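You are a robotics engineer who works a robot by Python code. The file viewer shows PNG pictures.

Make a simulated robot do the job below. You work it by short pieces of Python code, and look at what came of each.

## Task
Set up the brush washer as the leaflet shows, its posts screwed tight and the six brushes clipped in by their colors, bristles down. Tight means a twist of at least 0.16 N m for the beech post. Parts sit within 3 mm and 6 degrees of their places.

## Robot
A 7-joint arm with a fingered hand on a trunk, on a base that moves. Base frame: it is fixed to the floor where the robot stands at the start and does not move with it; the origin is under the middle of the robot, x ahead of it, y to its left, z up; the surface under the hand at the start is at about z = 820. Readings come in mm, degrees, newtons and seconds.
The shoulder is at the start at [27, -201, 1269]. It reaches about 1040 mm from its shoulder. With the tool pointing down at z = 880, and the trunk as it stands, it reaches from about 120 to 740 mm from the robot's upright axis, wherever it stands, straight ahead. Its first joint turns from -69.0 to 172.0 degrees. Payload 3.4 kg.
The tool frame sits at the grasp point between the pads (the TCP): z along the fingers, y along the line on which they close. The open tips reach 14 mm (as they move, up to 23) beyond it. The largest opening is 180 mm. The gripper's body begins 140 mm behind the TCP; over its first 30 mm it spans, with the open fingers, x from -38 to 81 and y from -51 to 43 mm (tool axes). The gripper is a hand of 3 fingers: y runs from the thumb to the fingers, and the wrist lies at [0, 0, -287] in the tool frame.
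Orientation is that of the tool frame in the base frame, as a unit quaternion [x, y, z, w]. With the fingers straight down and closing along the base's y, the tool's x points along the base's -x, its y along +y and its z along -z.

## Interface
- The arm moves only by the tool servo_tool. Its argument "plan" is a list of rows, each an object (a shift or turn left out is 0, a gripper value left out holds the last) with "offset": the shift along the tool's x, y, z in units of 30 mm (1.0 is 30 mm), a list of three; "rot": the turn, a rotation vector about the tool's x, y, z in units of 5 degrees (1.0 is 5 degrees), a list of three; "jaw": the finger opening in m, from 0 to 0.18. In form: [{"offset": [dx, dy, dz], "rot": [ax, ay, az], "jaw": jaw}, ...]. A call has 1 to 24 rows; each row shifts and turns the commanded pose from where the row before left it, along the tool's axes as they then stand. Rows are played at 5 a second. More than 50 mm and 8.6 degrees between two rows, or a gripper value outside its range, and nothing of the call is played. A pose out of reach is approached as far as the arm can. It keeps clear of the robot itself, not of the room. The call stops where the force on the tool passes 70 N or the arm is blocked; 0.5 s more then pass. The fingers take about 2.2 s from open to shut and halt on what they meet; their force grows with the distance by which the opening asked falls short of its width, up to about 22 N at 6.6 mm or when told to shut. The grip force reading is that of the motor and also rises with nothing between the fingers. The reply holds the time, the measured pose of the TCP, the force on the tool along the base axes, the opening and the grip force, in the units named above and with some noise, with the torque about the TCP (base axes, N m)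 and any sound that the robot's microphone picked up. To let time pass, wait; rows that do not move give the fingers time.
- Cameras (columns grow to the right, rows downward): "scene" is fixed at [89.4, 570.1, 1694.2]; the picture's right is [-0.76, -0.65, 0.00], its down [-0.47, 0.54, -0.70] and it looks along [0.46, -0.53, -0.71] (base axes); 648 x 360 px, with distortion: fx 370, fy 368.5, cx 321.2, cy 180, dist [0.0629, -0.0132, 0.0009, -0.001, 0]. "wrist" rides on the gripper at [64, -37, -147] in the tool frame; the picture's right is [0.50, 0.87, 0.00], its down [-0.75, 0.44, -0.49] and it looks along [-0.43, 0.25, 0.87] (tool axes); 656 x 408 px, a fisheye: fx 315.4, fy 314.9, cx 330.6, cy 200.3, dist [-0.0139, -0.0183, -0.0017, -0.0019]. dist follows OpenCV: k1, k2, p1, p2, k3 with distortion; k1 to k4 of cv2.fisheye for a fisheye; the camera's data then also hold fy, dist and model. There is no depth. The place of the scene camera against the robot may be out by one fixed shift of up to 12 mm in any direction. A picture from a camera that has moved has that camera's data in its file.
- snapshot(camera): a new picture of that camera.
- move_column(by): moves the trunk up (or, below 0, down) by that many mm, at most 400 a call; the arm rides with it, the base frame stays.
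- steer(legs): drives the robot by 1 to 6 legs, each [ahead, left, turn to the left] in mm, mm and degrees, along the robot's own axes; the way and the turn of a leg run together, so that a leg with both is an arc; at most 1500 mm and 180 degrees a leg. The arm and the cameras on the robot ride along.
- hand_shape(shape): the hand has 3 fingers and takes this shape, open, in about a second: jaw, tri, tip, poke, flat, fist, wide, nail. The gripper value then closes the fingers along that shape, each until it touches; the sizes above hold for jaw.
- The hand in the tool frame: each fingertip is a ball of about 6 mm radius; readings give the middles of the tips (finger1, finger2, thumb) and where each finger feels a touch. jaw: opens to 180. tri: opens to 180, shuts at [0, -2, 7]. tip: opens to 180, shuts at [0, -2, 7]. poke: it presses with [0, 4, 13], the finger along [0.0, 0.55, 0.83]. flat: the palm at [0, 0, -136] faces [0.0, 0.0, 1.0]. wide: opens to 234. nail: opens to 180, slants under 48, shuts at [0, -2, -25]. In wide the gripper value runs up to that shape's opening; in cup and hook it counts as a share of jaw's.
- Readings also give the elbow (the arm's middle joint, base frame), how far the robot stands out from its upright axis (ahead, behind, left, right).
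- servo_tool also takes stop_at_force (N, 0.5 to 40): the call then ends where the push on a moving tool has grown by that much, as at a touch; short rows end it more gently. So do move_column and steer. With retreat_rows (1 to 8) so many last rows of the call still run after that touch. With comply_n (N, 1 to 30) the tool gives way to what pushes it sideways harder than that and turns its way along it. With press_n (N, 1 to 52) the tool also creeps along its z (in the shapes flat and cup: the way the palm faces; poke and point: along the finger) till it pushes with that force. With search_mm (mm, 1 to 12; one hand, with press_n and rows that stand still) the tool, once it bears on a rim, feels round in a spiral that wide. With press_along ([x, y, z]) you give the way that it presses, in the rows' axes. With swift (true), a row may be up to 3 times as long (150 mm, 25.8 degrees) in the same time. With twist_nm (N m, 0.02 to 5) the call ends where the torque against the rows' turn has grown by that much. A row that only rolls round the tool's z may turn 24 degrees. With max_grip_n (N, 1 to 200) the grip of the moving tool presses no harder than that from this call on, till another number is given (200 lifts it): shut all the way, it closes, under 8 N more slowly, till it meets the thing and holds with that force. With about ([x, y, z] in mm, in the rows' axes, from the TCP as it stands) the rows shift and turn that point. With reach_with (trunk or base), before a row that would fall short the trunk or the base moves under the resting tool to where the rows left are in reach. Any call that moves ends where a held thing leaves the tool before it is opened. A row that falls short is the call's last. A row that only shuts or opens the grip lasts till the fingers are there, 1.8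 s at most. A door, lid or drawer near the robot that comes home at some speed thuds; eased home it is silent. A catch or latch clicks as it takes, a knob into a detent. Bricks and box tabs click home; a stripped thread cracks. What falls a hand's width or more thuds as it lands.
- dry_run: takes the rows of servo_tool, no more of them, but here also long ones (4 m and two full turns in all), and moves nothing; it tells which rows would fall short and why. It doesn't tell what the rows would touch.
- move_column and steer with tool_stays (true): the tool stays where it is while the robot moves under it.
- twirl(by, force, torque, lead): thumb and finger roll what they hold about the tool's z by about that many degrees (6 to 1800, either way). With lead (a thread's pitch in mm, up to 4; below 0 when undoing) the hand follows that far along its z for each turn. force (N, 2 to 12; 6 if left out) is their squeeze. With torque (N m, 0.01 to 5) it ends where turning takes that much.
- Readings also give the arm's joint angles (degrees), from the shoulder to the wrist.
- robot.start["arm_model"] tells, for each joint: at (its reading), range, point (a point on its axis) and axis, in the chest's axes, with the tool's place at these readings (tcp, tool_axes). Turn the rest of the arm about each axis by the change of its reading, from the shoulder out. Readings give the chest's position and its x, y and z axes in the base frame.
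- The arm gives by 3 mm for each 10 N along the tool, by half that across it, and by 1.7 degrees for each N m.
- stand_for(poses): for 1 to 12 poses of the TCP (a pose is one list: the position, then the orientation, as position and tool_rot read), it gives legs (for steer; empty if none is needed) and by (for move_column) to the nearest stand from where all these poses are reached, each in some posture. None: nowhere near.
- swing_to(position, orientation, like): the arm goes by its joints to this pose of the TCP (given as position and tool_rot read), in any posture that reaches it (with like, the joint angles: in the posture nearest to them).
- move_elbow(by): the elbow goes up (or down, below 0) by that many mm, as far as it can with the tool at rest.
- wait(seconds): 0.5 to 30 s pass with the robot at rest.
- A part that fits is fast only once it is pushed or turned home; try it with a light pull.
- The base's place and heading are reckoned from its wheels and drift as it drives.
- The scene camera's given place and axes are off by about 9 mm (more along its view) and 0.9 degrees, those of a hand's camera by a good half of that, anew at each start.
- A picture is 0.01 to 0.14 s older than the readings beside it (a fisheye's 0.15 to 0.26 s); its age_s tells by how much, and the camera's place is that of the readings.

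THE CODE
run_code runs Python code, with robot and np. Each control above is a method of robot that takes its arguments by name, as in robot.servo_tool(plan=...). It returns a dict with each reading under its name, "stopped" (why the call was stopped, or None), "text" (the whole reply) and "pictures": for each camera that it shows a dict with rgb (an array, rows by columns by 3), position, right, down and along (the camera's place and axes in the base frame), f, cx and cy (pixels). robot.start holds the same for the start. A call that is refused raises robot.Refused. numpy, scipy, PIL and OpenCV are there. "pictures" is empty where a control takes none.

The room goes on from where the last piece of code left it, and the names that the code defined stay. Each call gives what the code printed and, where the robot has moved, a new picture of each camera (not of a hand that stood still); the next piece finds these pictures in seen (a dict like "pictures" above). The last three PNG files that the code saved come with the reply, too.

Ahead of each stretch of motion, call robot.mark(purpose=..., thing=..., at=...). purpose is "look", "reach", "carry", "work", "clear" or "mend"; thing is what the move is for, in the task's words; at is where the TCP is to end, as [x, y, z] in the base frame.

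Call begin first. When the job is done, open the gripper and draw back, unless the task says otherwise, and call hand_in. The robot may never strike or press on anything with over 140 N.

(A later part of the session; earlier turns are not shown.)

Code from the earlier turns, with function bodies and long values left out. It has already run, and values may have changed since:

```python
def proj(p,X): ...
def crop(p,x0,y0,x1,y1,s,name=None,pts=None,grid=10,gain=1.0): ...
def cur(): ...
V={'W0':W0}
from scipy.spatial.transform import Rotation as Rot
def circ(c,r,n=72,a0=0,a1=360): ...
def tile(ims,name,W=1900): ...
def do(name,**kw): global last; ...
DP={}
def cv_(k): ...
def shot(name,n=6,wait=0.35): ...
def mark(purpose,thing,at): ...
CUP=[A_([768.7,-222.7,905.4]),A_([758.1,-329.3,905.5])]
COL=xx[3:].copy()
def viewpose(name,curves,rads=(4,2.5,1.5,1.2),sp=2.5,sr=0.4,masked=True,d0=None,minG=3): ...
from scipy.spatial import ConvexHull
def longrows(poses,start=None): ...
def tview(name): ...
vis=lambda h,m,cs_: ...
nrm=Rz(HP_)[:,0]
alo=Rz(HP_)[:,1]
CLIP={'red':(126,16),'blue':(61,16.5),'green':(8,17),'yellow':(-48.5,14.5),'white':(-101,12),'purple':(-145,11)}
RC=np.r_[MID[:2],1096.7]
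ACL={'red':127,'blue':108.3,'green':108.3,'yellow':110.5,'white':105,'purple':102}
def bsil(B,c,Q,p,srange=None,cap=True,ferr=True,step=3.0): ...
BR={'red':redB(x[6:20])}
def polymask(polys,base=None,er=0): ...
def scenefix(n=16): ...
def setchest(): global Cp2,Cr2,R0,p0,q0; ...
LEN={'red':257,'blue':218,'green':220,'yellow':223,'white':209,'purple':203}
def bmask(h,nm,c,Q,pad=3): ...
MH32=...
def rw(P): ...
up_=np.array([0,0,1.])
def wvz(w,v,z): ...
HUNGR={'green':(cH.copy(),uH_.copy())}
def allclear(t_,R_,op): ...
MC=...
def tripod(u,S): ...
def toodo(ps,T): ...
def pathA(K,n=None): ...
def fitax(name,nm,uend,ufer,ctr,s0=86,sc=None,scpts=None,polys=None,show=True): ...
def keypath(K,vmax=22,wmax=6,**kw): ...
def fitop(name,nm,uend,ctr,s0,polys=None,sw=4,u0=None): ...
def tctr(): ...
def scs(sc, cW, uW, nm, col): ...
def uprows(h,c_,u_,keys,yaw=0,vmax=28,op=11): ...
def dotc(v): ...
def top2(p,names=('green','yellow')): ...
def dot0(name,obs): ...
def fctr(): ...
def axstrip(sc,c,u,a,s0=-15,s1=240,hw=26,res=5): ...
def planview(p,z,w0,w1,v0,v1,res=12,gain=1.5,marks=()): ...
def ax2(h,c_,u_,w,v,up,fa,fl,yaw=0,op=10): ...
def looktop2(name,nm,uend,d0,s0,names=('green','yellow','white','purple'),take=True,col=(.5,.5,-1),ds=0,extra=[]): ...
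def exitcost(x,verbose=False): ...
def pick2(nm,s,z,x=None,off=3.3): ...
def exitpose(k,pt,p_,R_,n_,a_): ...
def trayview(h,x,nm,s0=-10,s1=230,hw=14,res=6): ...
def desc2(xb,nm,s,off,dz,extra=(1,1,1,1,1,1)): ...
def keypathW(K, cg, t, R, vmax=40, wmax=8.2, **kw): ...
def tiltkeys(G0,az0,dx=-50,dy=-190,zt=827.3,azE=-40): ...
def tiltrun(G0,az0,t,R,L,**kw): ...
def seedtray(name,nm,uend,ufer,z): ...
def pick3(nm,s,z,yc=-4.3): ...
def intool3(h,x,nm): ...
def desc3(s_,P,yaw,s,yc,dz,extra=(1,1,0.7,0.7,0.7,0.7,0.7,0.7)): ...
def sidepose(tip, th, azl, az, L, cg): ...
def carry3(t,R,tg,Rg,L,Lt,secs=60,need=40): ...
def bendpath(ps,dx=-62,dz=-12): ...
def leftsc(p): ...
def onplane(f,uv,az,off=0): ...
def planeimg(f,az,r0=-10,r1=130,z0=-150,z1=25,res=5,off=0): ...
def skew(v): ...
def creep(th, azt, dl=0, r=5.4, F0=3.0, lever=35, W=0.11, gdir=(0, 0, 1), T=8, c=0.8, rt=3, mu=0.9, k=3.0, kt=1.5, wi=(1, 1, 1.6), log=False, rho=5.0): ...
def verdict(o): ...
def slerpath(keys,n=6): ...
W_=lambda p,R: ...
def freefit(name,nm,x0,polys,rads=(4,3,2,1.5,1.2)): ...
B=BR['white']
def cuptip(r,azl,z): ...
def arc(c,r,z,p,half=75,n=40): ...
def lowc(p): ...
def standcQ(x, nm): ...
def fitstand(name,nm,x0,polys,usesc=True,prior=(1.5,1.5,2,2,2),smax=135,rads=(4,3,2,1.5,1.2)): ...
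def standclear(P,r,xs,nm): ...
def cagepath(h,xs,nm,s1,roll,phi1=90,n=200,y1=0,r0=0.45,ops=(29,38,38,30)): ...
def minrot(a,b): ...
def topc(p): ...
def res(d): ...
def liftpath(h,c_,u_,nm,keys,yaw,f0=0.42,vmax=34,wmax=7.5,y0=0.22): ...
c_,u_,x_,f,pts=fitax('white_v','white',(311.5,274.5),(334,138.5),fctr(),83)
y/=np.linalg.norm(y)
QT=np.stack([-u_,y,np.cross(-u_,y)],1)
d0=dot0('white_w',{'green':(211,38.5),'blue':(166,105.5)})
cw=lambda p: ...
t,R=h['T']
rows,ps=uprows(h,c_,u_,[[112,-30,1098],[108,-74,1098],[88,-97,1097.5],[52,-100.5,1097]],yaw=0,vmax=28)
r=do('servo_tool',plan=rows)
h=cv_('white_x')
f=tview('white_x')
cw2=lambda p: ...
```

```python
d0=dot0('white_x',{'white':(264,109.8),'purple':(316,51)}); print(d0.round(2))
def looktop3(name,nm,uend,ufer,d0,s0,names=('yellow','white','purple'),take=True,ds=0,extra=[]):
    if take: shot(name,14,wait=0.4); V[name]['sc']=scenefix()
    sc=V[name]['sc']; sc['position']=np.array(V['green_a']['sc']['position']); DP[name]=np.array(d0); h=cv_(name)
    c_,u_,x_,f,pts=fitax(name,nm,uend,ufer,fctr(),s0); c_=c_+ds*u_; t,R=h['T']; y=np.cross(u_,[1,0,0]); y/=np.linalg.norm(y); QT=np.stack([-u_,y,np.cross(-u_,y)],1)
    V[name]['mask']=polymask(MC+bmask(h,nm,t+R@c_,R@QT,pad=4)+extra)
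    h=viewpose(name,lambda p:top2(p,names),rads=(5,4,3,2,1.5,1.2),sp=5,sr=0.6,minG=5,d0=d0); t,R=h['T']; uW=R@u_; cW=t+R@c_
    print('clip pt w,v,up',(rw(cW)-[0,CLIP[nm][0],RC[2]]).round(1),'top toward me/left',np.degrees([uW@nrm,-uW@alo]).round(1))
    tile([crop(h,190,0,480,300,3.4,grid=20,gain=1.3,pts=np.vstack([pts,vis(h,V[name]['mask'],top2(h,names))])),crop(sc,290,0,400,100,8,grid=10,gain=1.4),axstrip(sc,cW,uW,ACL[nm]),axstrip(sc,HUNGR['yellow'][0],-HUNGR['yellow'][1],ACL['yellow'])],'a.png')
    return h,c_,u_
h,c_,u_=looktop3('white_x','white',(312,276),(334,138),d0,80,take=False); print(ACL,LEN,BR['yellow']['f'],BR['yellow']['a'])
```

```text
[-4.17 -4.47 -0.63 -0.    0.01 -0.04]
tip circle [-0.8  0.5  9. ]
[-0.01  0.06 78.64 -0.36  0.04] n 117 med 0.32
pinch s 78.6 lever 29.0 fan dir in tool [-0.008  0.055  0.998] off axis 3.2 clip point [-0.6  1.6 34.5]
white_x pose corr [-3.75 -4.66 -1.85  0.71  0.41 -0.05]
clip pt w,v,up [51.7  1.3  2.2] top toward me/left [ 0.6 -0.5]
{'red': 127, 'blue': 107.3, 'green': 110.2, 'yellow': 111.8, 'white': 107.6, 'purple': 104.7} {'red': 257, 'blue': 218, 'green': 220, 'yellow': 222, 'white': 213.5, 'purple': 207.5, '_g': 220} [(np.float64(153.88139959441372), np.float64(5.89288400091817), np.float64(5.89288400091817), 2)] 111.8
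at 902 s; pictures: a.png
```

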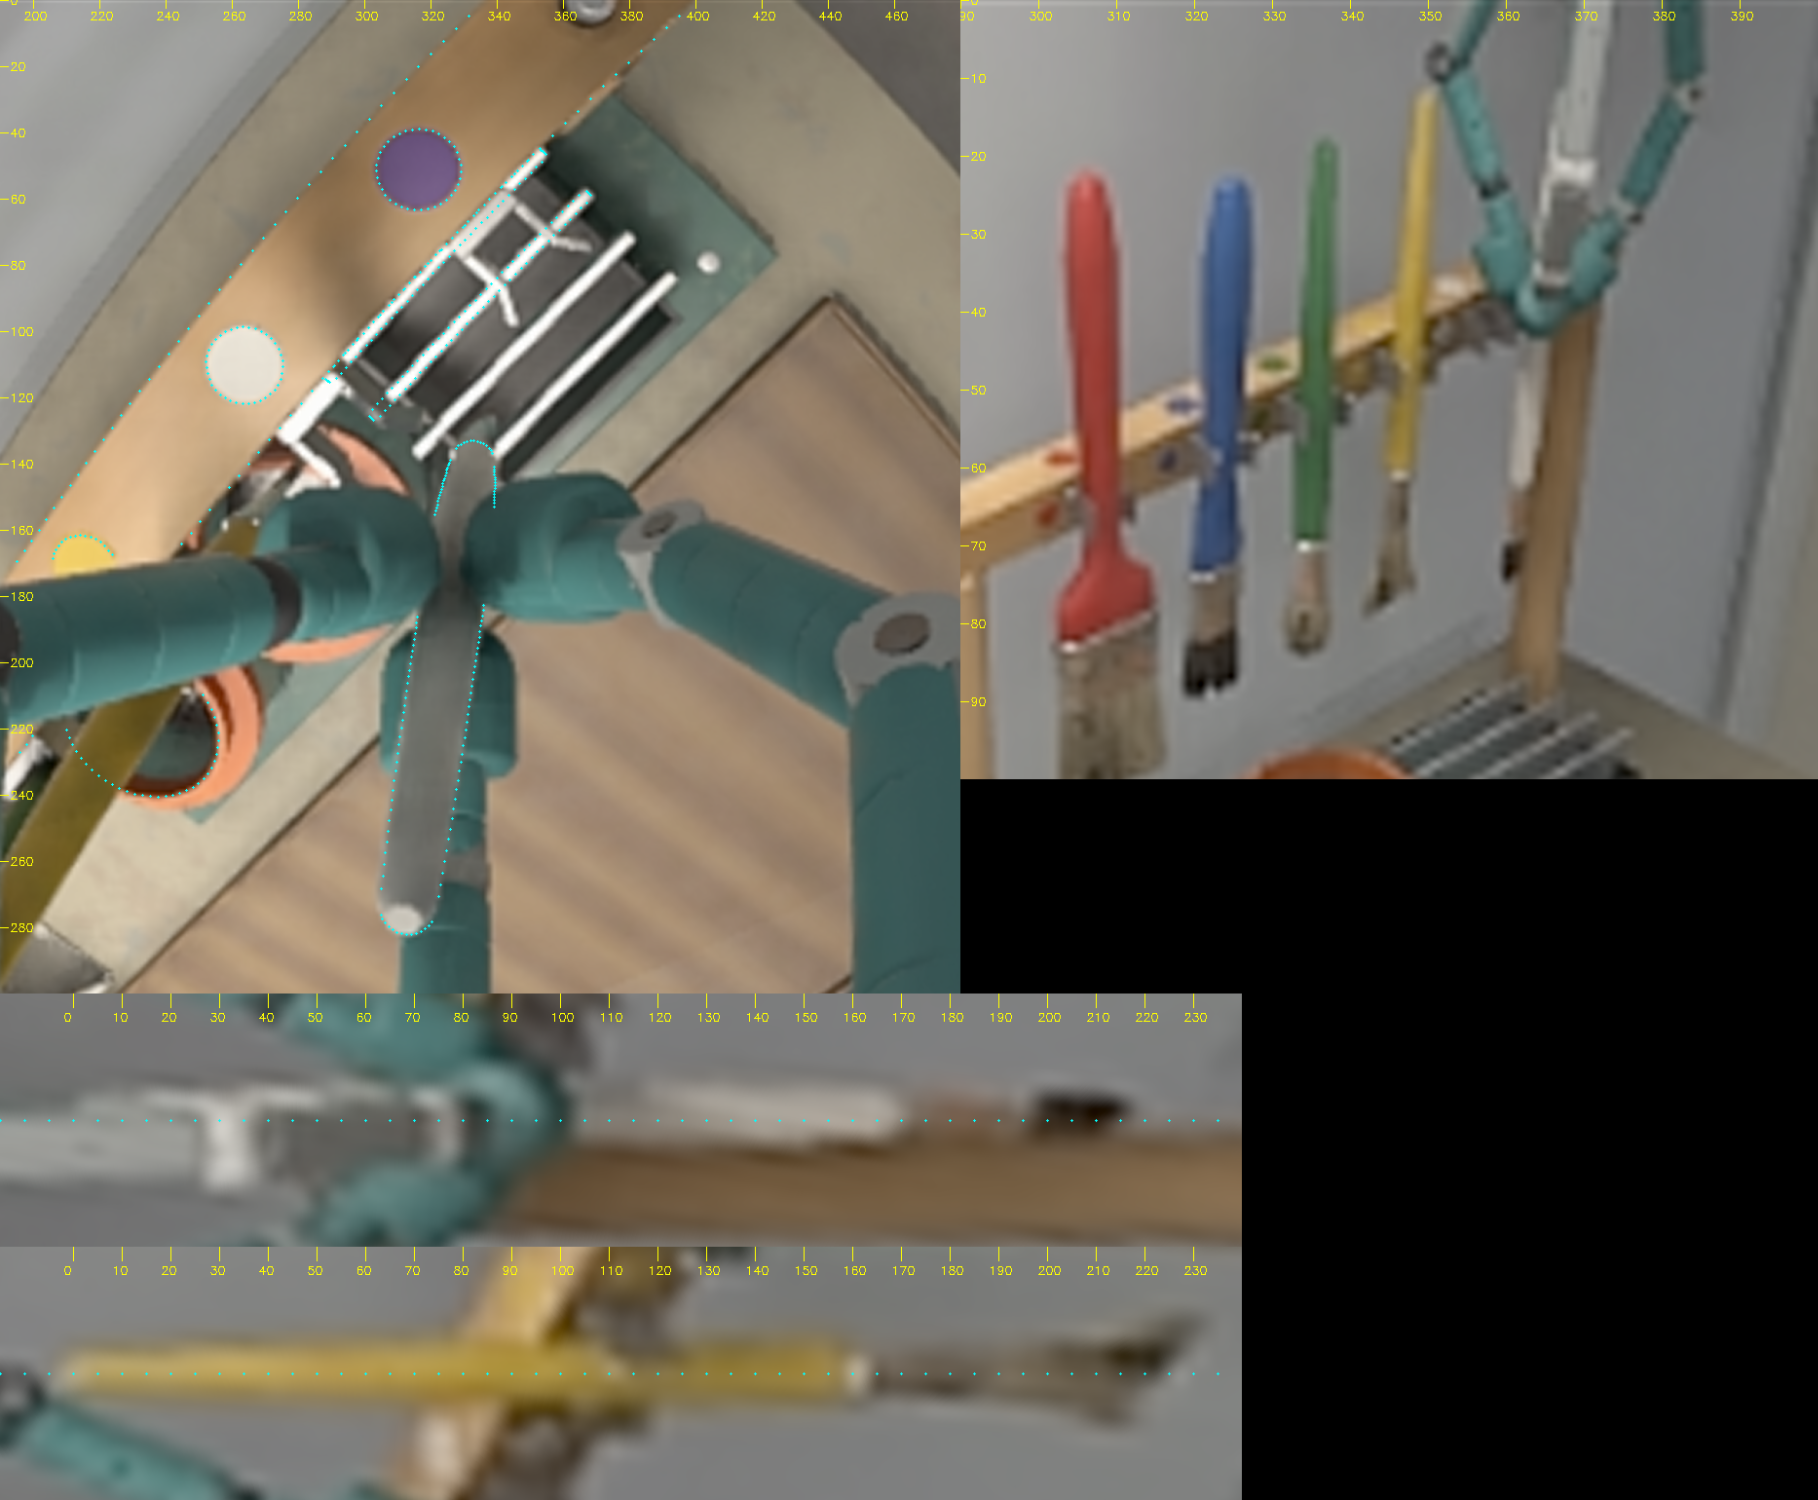

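```python
def flatpts(c_,u_,phi,a=107.6):
    wd=np.array([np.cos(np.radians(phi)),np.sin(np.radians(phi)),0]); wd-=u_*(wd@u_); wd/=np.linalg.norm(wd); nn=np.cross(u_,wd); out=[]; th=np.linspace(0,2*np.pi,24)
    for s,b,c in ((190,6,2.3),(197,6.2,2.6),(204,5.6,2.2),(209,4,1.4),(212.5,1.5,0.6)): out.append(c_+u_*(s-a)+np.outer(b*np.cos(th),wd)+np.outer(c*np.sin(th),nn))
    return np.vstack(out)
ims=[]
for nm_ in ('white_v','white_w'):
    cc,uu,_,f,_=fitax(nm_,'white',(311.5,275),(334,138.5),np.array([-0.4,0.3,5.5]),79)
    ims.append(crop(f,322,118,350,146,12,grid=0,gain=1.5))
    for phi in (0,12,24,36):
        uv=proj(f,flatpts(cc,uu,phi)); hull=uv[ConvexHull(uv).vertices]; ims.append(crop(f,322,118,350,146,12,grid=0,gain=1.5,pts=hull))
tile(ims,'a.png',W=1700)
tile([crop(cv_('white_o'),380,0,450,70,8,grid=0,gain=1.5),crop(cv_('white_b'),0,0,655,407,2,grid=0)],'b.png')
```

```text
[-0.01  0.07 78.99 -0.07  0.19] n 119 med 0.39
pinch s 79.0 lever 28.6 fan dir in tool [-0.013  0.069  0.997] off axis 4.1 clip point [-0.5  2.2 34. ]
[-0.    0.07 78.45 -0.16  0.37] n 110 med 0.37
pinch s 78.5 lever 29.1 fan dir in tool [-0.005  0.066  0.998] off axis 3.8 clip point [-0.3  2.3 34.6]
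at 902 s; pictures: a.png, b.png
```

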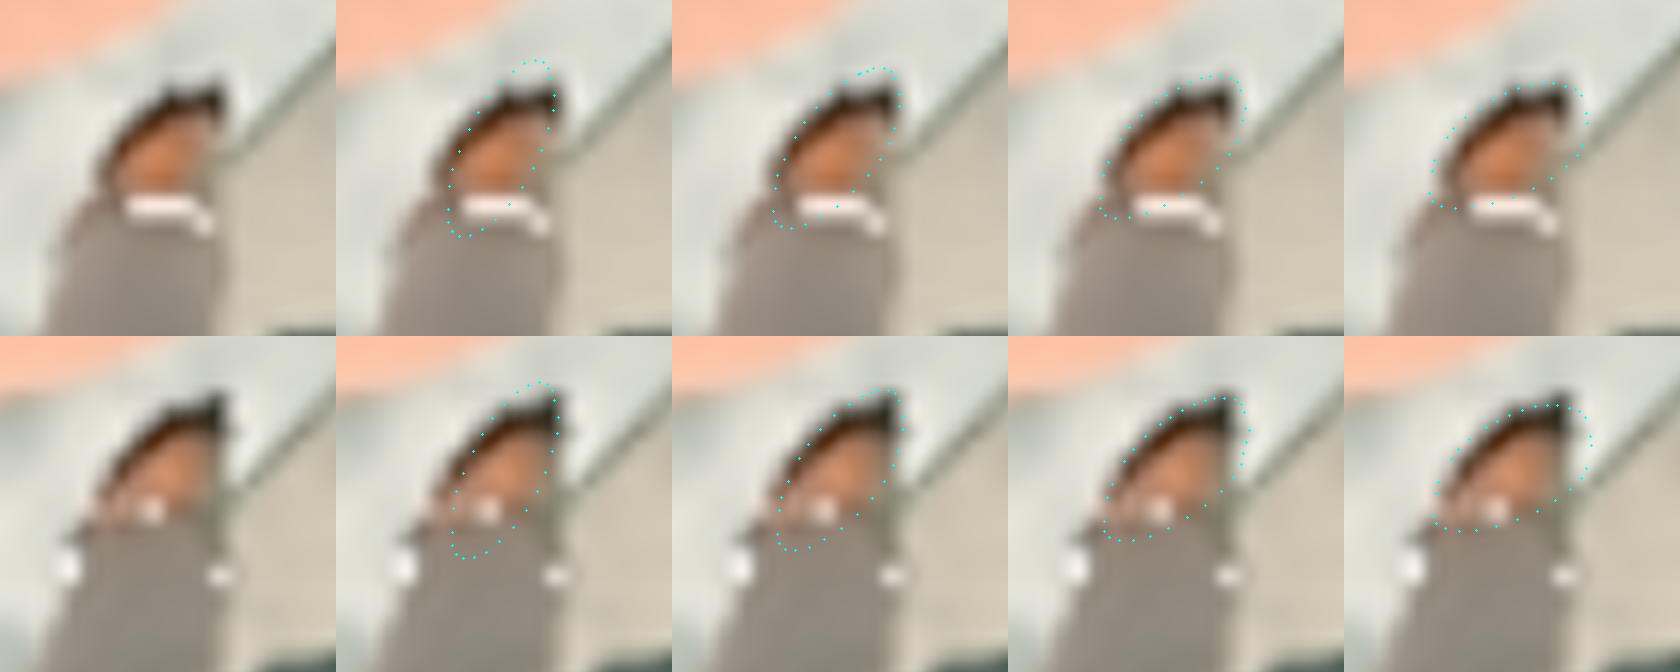

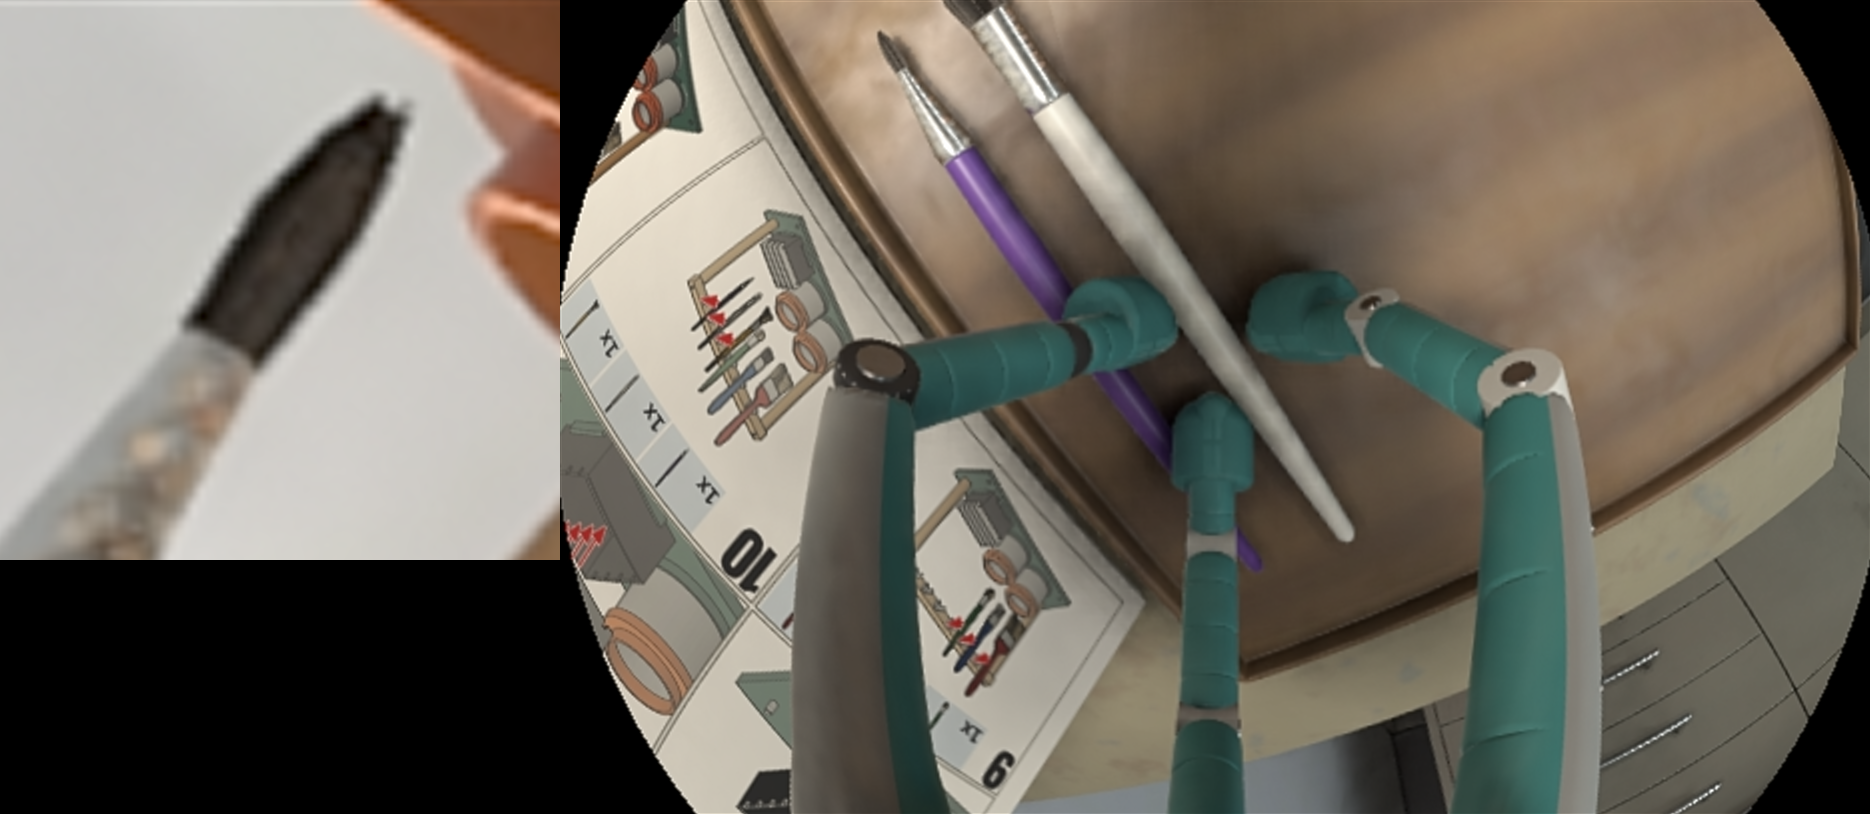

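```python
setchest(); rows,ps=ax2(h,c_,u_,33,CLIP['white'][0],0.4,[.15,.3,.3,.18,.07],[.25,.35,.25,.1,.05],yaw=5); t,R=h['T']
mark('carry','white brush',toodo(ps,(t,R))[-1][0]); r=do('servo_tool',plan=rows,stop_at_force=2.5)
h,c_,u_=looktop3('white_y','white',(312,276),(334,138),DP['white_x'],79)
```

```text
advance 18.7 left -1.3 up -1.8 turn 5.1 [{'blue': 113.7, 'rail': 6.2, 'green': 75.5, 'yellow': 28.8}, {'blue': 113.4, 'rail': 5.8, 'green': 75.0, 'yellow': 28.1}]
t 903.6 stopped: None | pos [760.0, -429.7, 1133.5] z [ 0.063 -0.015 -0.998] y [-0.977 -0.203 -0.058] F [-0.1, -0.3, -0.7] T [0.0, 0.02, 0.02] open 9.1 gf 6.6
   q [97.9, 34.5, -72.0, 39.4, -104.8, 104.2, -12.7] tips [[7.5, 4.0, 6.6], [-9.5, 4.5, 7.0], [0.3, -8.4, 5.5]]
    {'touch': [[3.2, 3.1, 7.1], [-5.9, 3.5, 7.3], [-0.5, -4.8, 6.4]], "joints allow a turn about the tool's z of": [180.0, -150.0]}
scene shift [ 0.43 -1.37]
tip circle [-1.1  0.7  9.2]
[ 0.01  0.05 76.86 -0.63  0.14] n 113 med 0.35
pinch s 76.9 lever 30.7 fan dir in tool [0.007 0.049 0.999] off axis 2.9 clip point [-0.4  1.6 36.4]
white_y pose corr [-2.61 -4.75 -0.35  0.11 -0.18 -0.39]
clip pt w,v,up [34.  -0.7 -0.6] top toward me/left [1.3 1.6]
at 904 s; pictures: scene, wrist, a.png
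```

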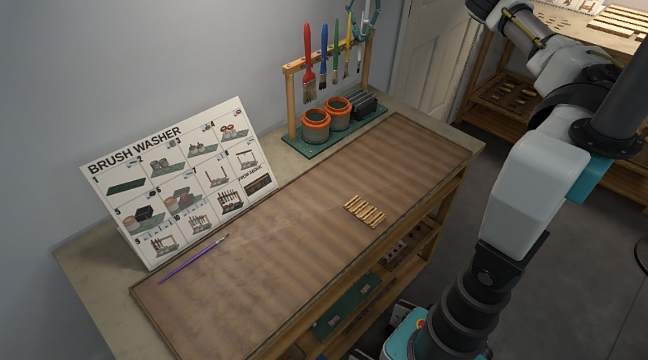

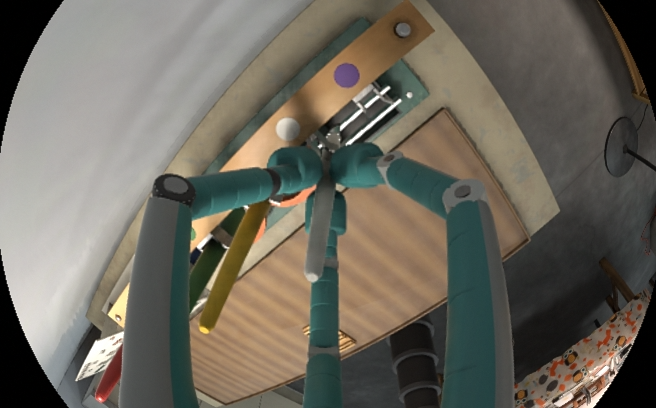

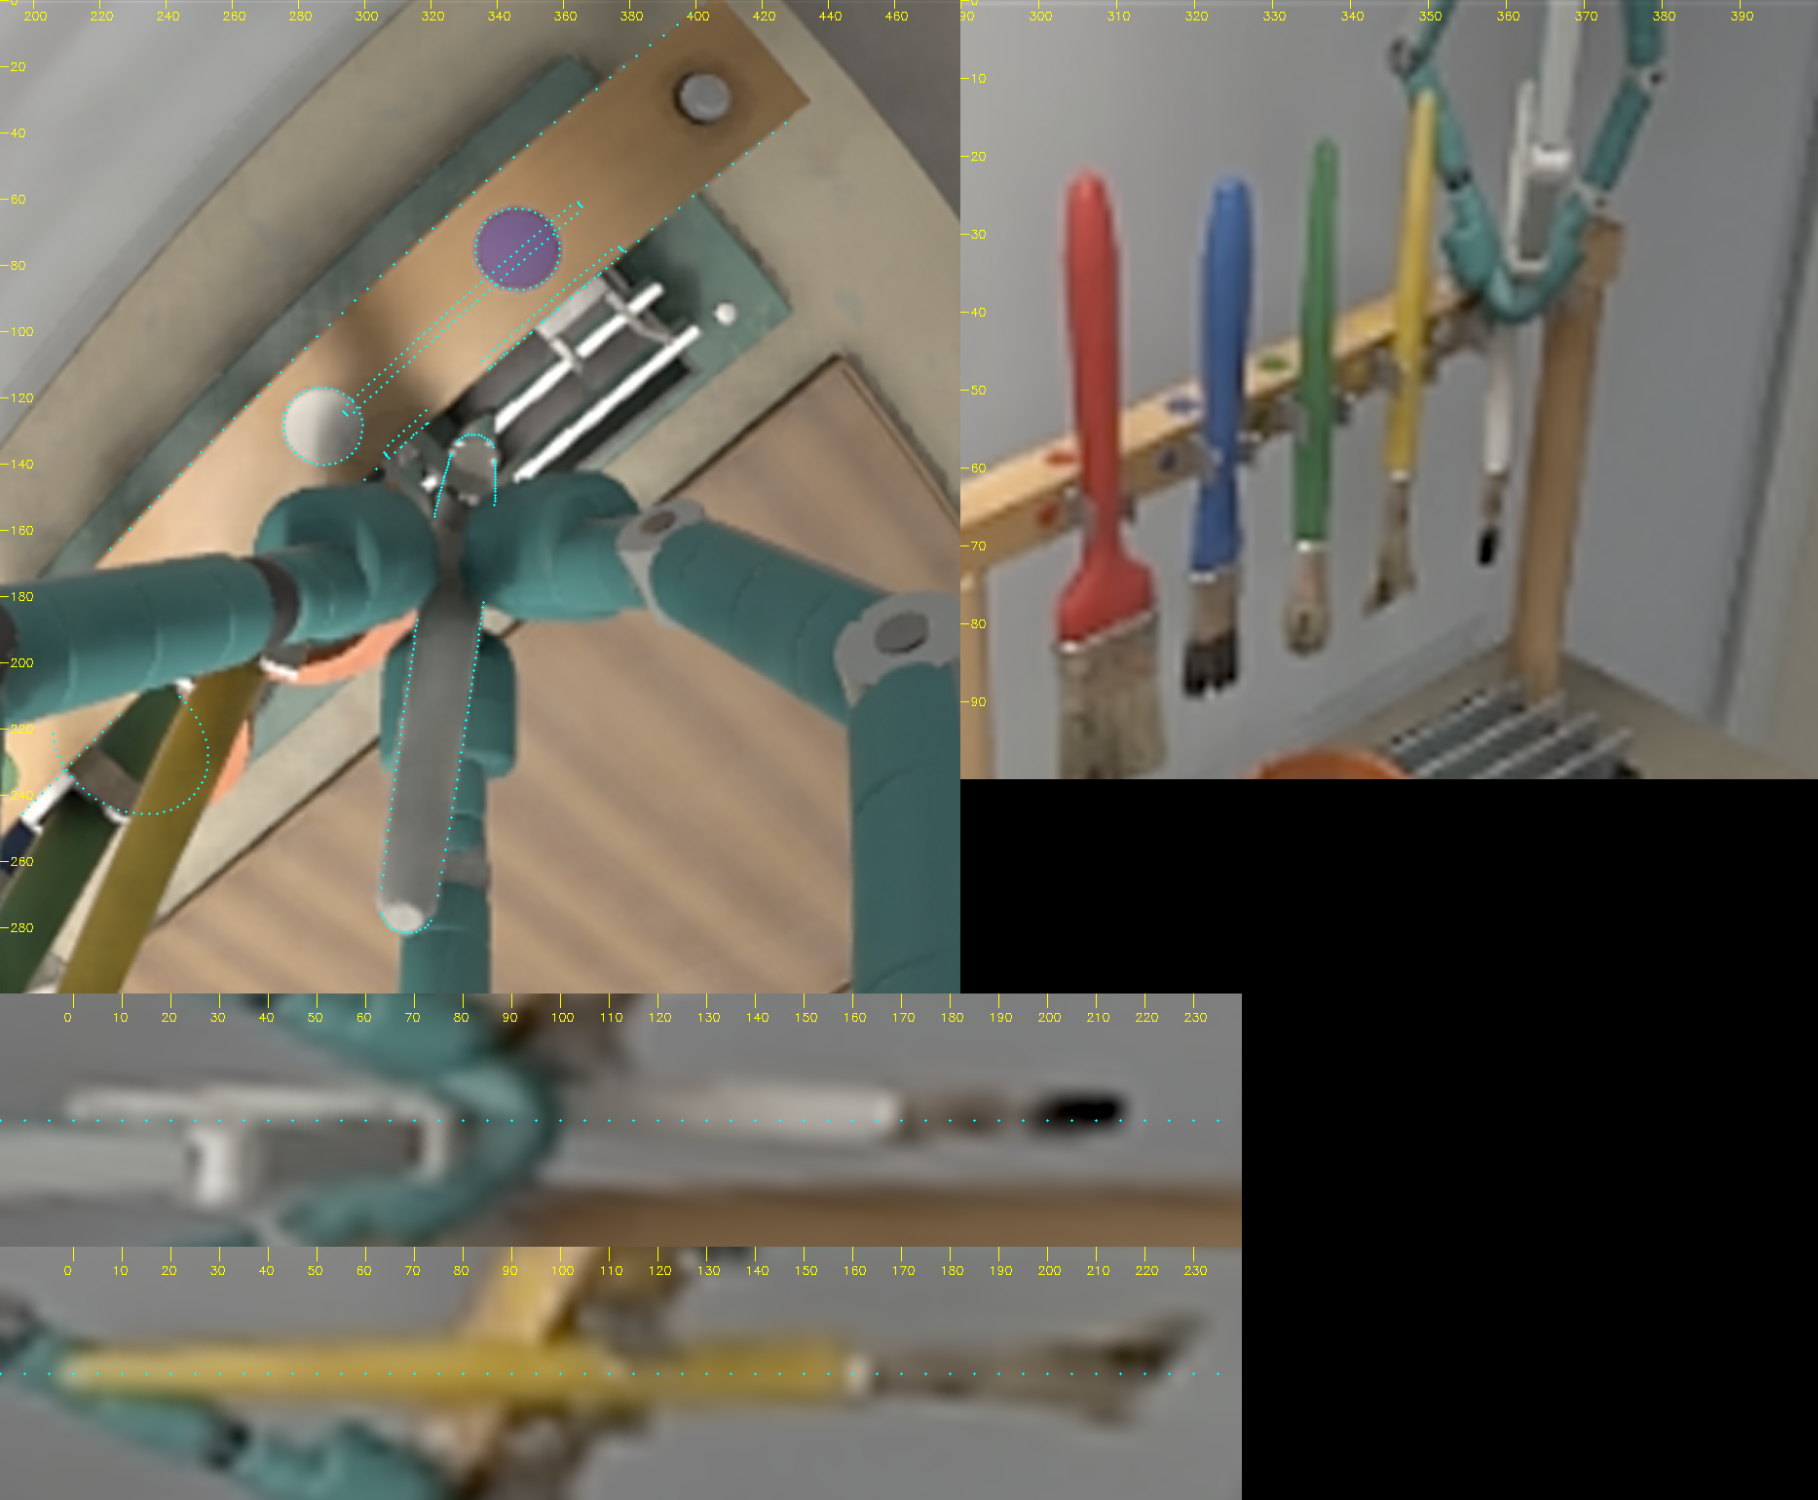

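```python
t,R=h['T']; k=rw(t+R@c_)
tile([planview(h,z_,0,55,-165,-80,marks=[(k[0],k[1]),(23,-100.5),(23,-145.9),(24.5,-100.5-5.75),(24.5,-100.5+5.75),(24.5,-145.9-5.2),(24.5,-145.9+5.2)]) for z_ in (1096.7+8,1096.7+10)],'a.png')
```

```text
at 904 s; pictures: a.png
```

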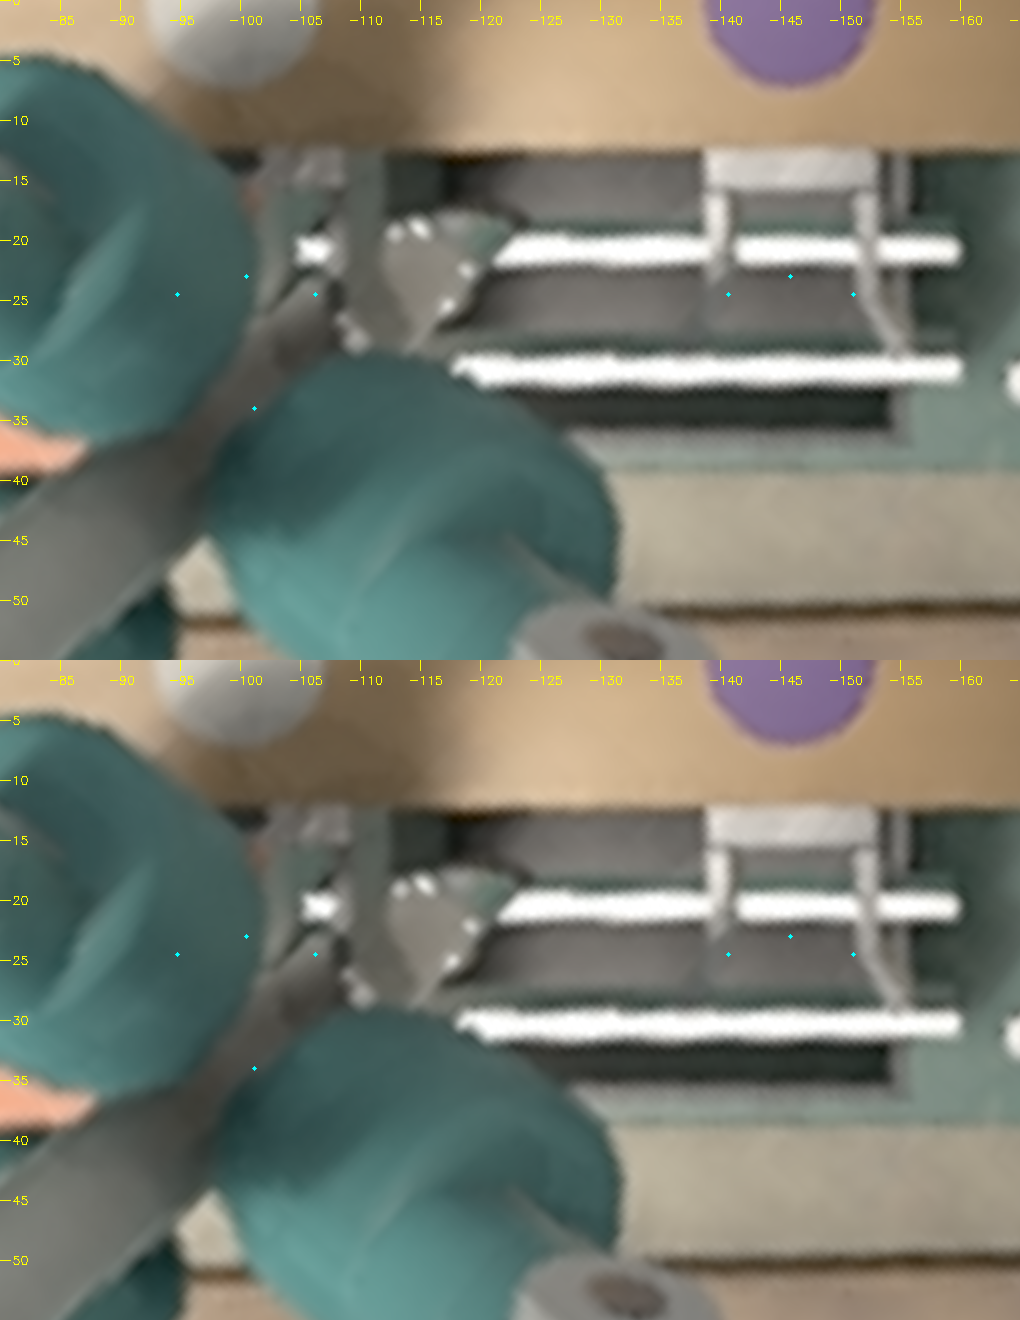

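```python
def creep(h,c_,u_,nm,steps,dv=0,dz=0,fix=0.5):
    t,R=h['T']; c0=t+R@c_; rv=Rot.from_matrix(minrot(R@u_,-up_)).as_rotvec()*fix; ps=[]
    for i,a in enumerate(np.cumsum(steps)):
        b=min(1,(i+1)/2); Rk=Rot.from_rotvec(rv*b).as_matrix()@R; ps.append((c0+nrm*a+(alo*dv+up_*dz)*b-Rk@c_,Rk))
    return longrows(ps,(t,R)),ps
setchest(); rows,ps=creep(h,c_,u_,'white',[3,2.3,1.4,.9,.7,.6,.5,.4,.4,.3,.3,.3],dv=0.6,dz=0.3)
mark('work','white brush',toodo(ps,(t,R))[-1][0]); r=do('servo_tool',plan=rows,stop_at_force=1.5); print([l for l in r['text'].split('\n') if 'sound' in l or 'snap' in l or 'click' in l])
h,c_,u_=looktop3('white_z','white',(312,276),(334,138),DP['white_y'],78)
```

```text
t 906.5 stopped: stopped in row 12: the force on the tool changed by as much as was asked; the commanded pose now lies on the row's line, as far along as the tool got | pos [772.4, -429.5, 1132.9] z [ 0.057  0.003 -0.998] y [-0.978 -0.203 -0.056] F [0.1, -1.2, 1.6] T [-0.01, 0.04, -0.03] open 9.2 gf 6.9
   q [98.7, 31.4, -72.0, 32.0, -105.2, 103.5, -16.5] tips [[7.5, 4.0, 6.6], [-9.5, 4.5, 7.0], [0.3, -8.4, 5.5]]
    {'touch': [[4.5, 2.7, 7.2], [-5.5, 2.2, 6.7], [-0.7, -4.1, 5.8]], "joints allow a turn about the tool's z of": [190.0, -150.0], 'heard': 'snap', 'stopped in row 12': "the force on the tool changed by as much as was asked; the commanded pose now lies on the row's line, as far along as the tool got"}
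['heard: snap']
scene shift [ 0.41 -1.52]
tip circle [-1.1  0.7  9.2]
[ 0.    0.08 79.56 -0.71  0.32] n 103 med 0.3
pinch s 79.6 lever 28.0 fan dir in tool [0.002 0.084 0.997] off axis 4.8 clip point [-0.6  2.7 33.6]
white_z pose corr [-3.23 -4.81 -0.26 -0.69 -1.15  0.06]
clip pt w,v,up [22.4 -0.6  2.7] top toward me/left [-0.2  1.6]
at 907 s; pictures: scene, wrist, a.png
```

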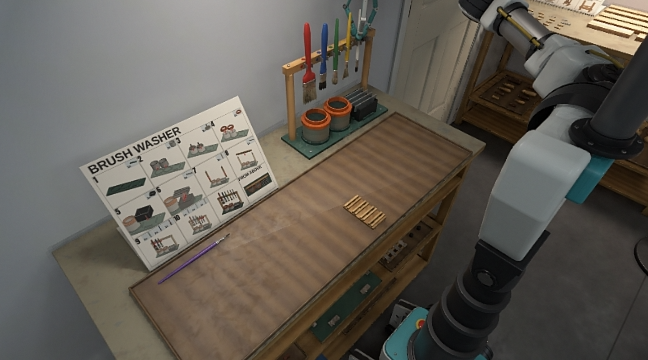

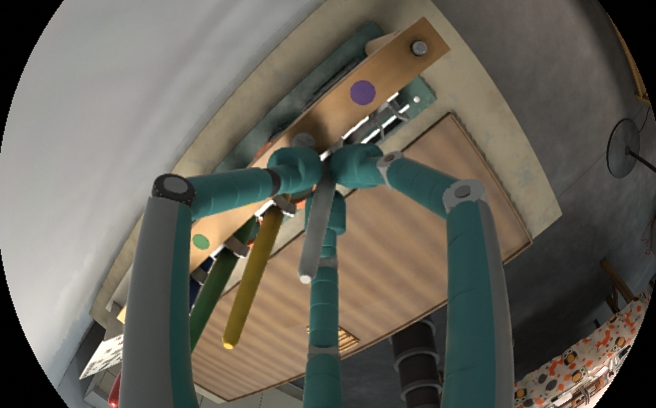

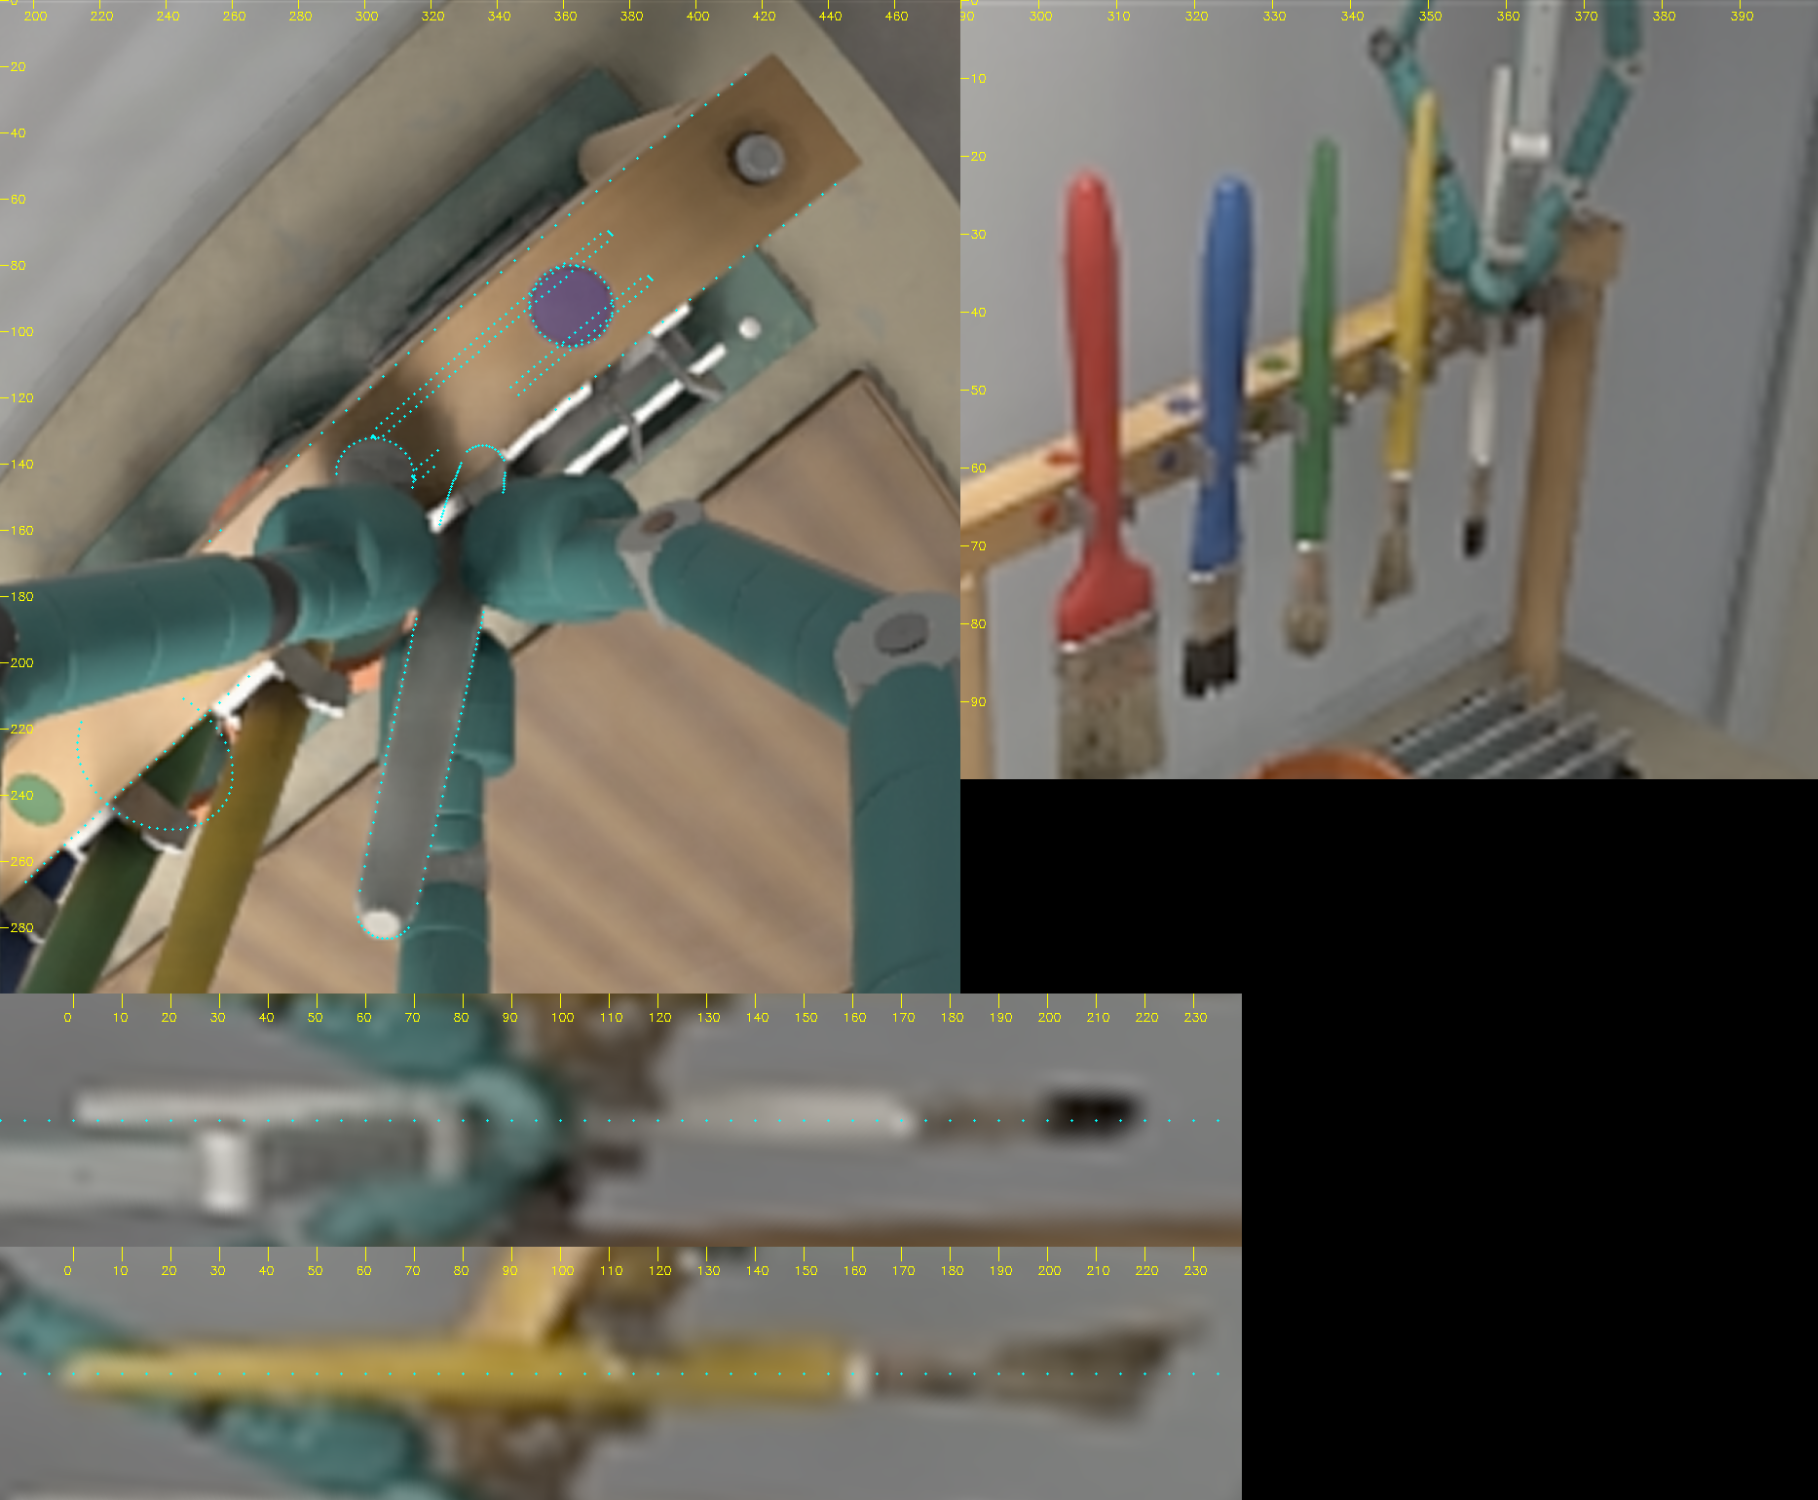

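```python
mark('clear','white brush',cur()[0]); r=do('servo_tool',plan=[{},{}],max_grip_n=1.2)
r=do('servo_tool',plan=[{'jaw':0.016},{'jaw':0.020},{'jaw':0.024},{'jaw':0.029}]); print([l for l in r['text'].split('\n') if 'heard' in l])
h=shot('white_A',14,wait=0.4); V['white_A']['sc']=scenefix(); sc=V['white_A']['sc']; sc['position']=np.array(V['green_a']['sc']['position'])
def top3(p,names=('green','purple')):
    L=lambda w_,z_:np.array([RC-w_*nrm+v*alo+[0,0,z_] for v in np.arange(-195,196,3.)])
    return [L(12,12),L(-12,12)]+[dotc(CLIP[n][0]) for n in names]
V['white_A']['mask']=polymask(MH32); h=viewpose('white_A',top3,rads=(4,3,2,1.5,1.2),sp=5,sr=0.3,minG=5,d0=DP['white_y']); t,R=h['T']; print(rw(t))
cW=wvz(23,CLIP['white'][0],RC[2]); Qv=np.stack([up_,alo,np.cross(up_,alo)],1)
tile([crop(h,190,0,480,310,3.4,grid=20,gain=1.3,pts=np.vstack([vis(h,V['white_A']['mask'],top3(h))]+[proj(h,c) for c in bsil(B,cW,Qv,h,srange=(4,100),ferr=False)])),crop(sc,290,0,400,100,8,grid=10,gain=1.4),axstrip(sc,cW,-up_,107.6)],'a.png')
```

```text
t 907.4 stopped: None | pos [771.9, -429.9, 1132.4] z [ 0.057  0.003 -0.998] y [-0.978 -0.203 -0.056] F [0.3, 0.8, 2.5] T [0.0, -0.01, 0.0] open 8.0 gf 1.4
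   q [98.6, 31.5, -72.0, 32.2, -105.1, 103.5, -16.5] tips [[7.5, 4.7, 6.8], [-9.5, 4.5, 7.0], [-0.3, -10.0, 6.8]]
    {'mean force': [-0.57, -0.31, 1.94], 'touch': [[3.5, 3.1, 7.0], [-5.4, 2.4, 6.7], [-0.5, -5.6, 7.2]], "joints allow a turn about the tool's z of": [190.0, -150.0]}
t 910.5 stopped: None | pos [770.5, -431.3, 1131.4] z [ 0.057  0.003 -0.998] y [-0.978 -0.203 -0.056] F [-0.9, 0.3, 0.2] T [0.03, 0.01, -0.02] open 28.2 gf 0.2
   q [98.5, 31.8, -72.0, 33.0, -105.0, 103.5, -16.1] tips [[17.9, 10.3, 7.1], [-17.5, 11.2, 7.3], [0.3, -20.3, 8.1]]
    {'mean force': [-0.01, 0.11, 0.22], "joints allow a turn about the tool's z of": [190.0, -150.0]}
[]
scene shift [ 0.43 -1.59]
white_A pose corr [-2.2  -6.14 -0.9   0.02  0.02 -0.08]
[  22.8 -101.3 1131.4]
at 911 s; pictures: scene, wrist, a.png
```

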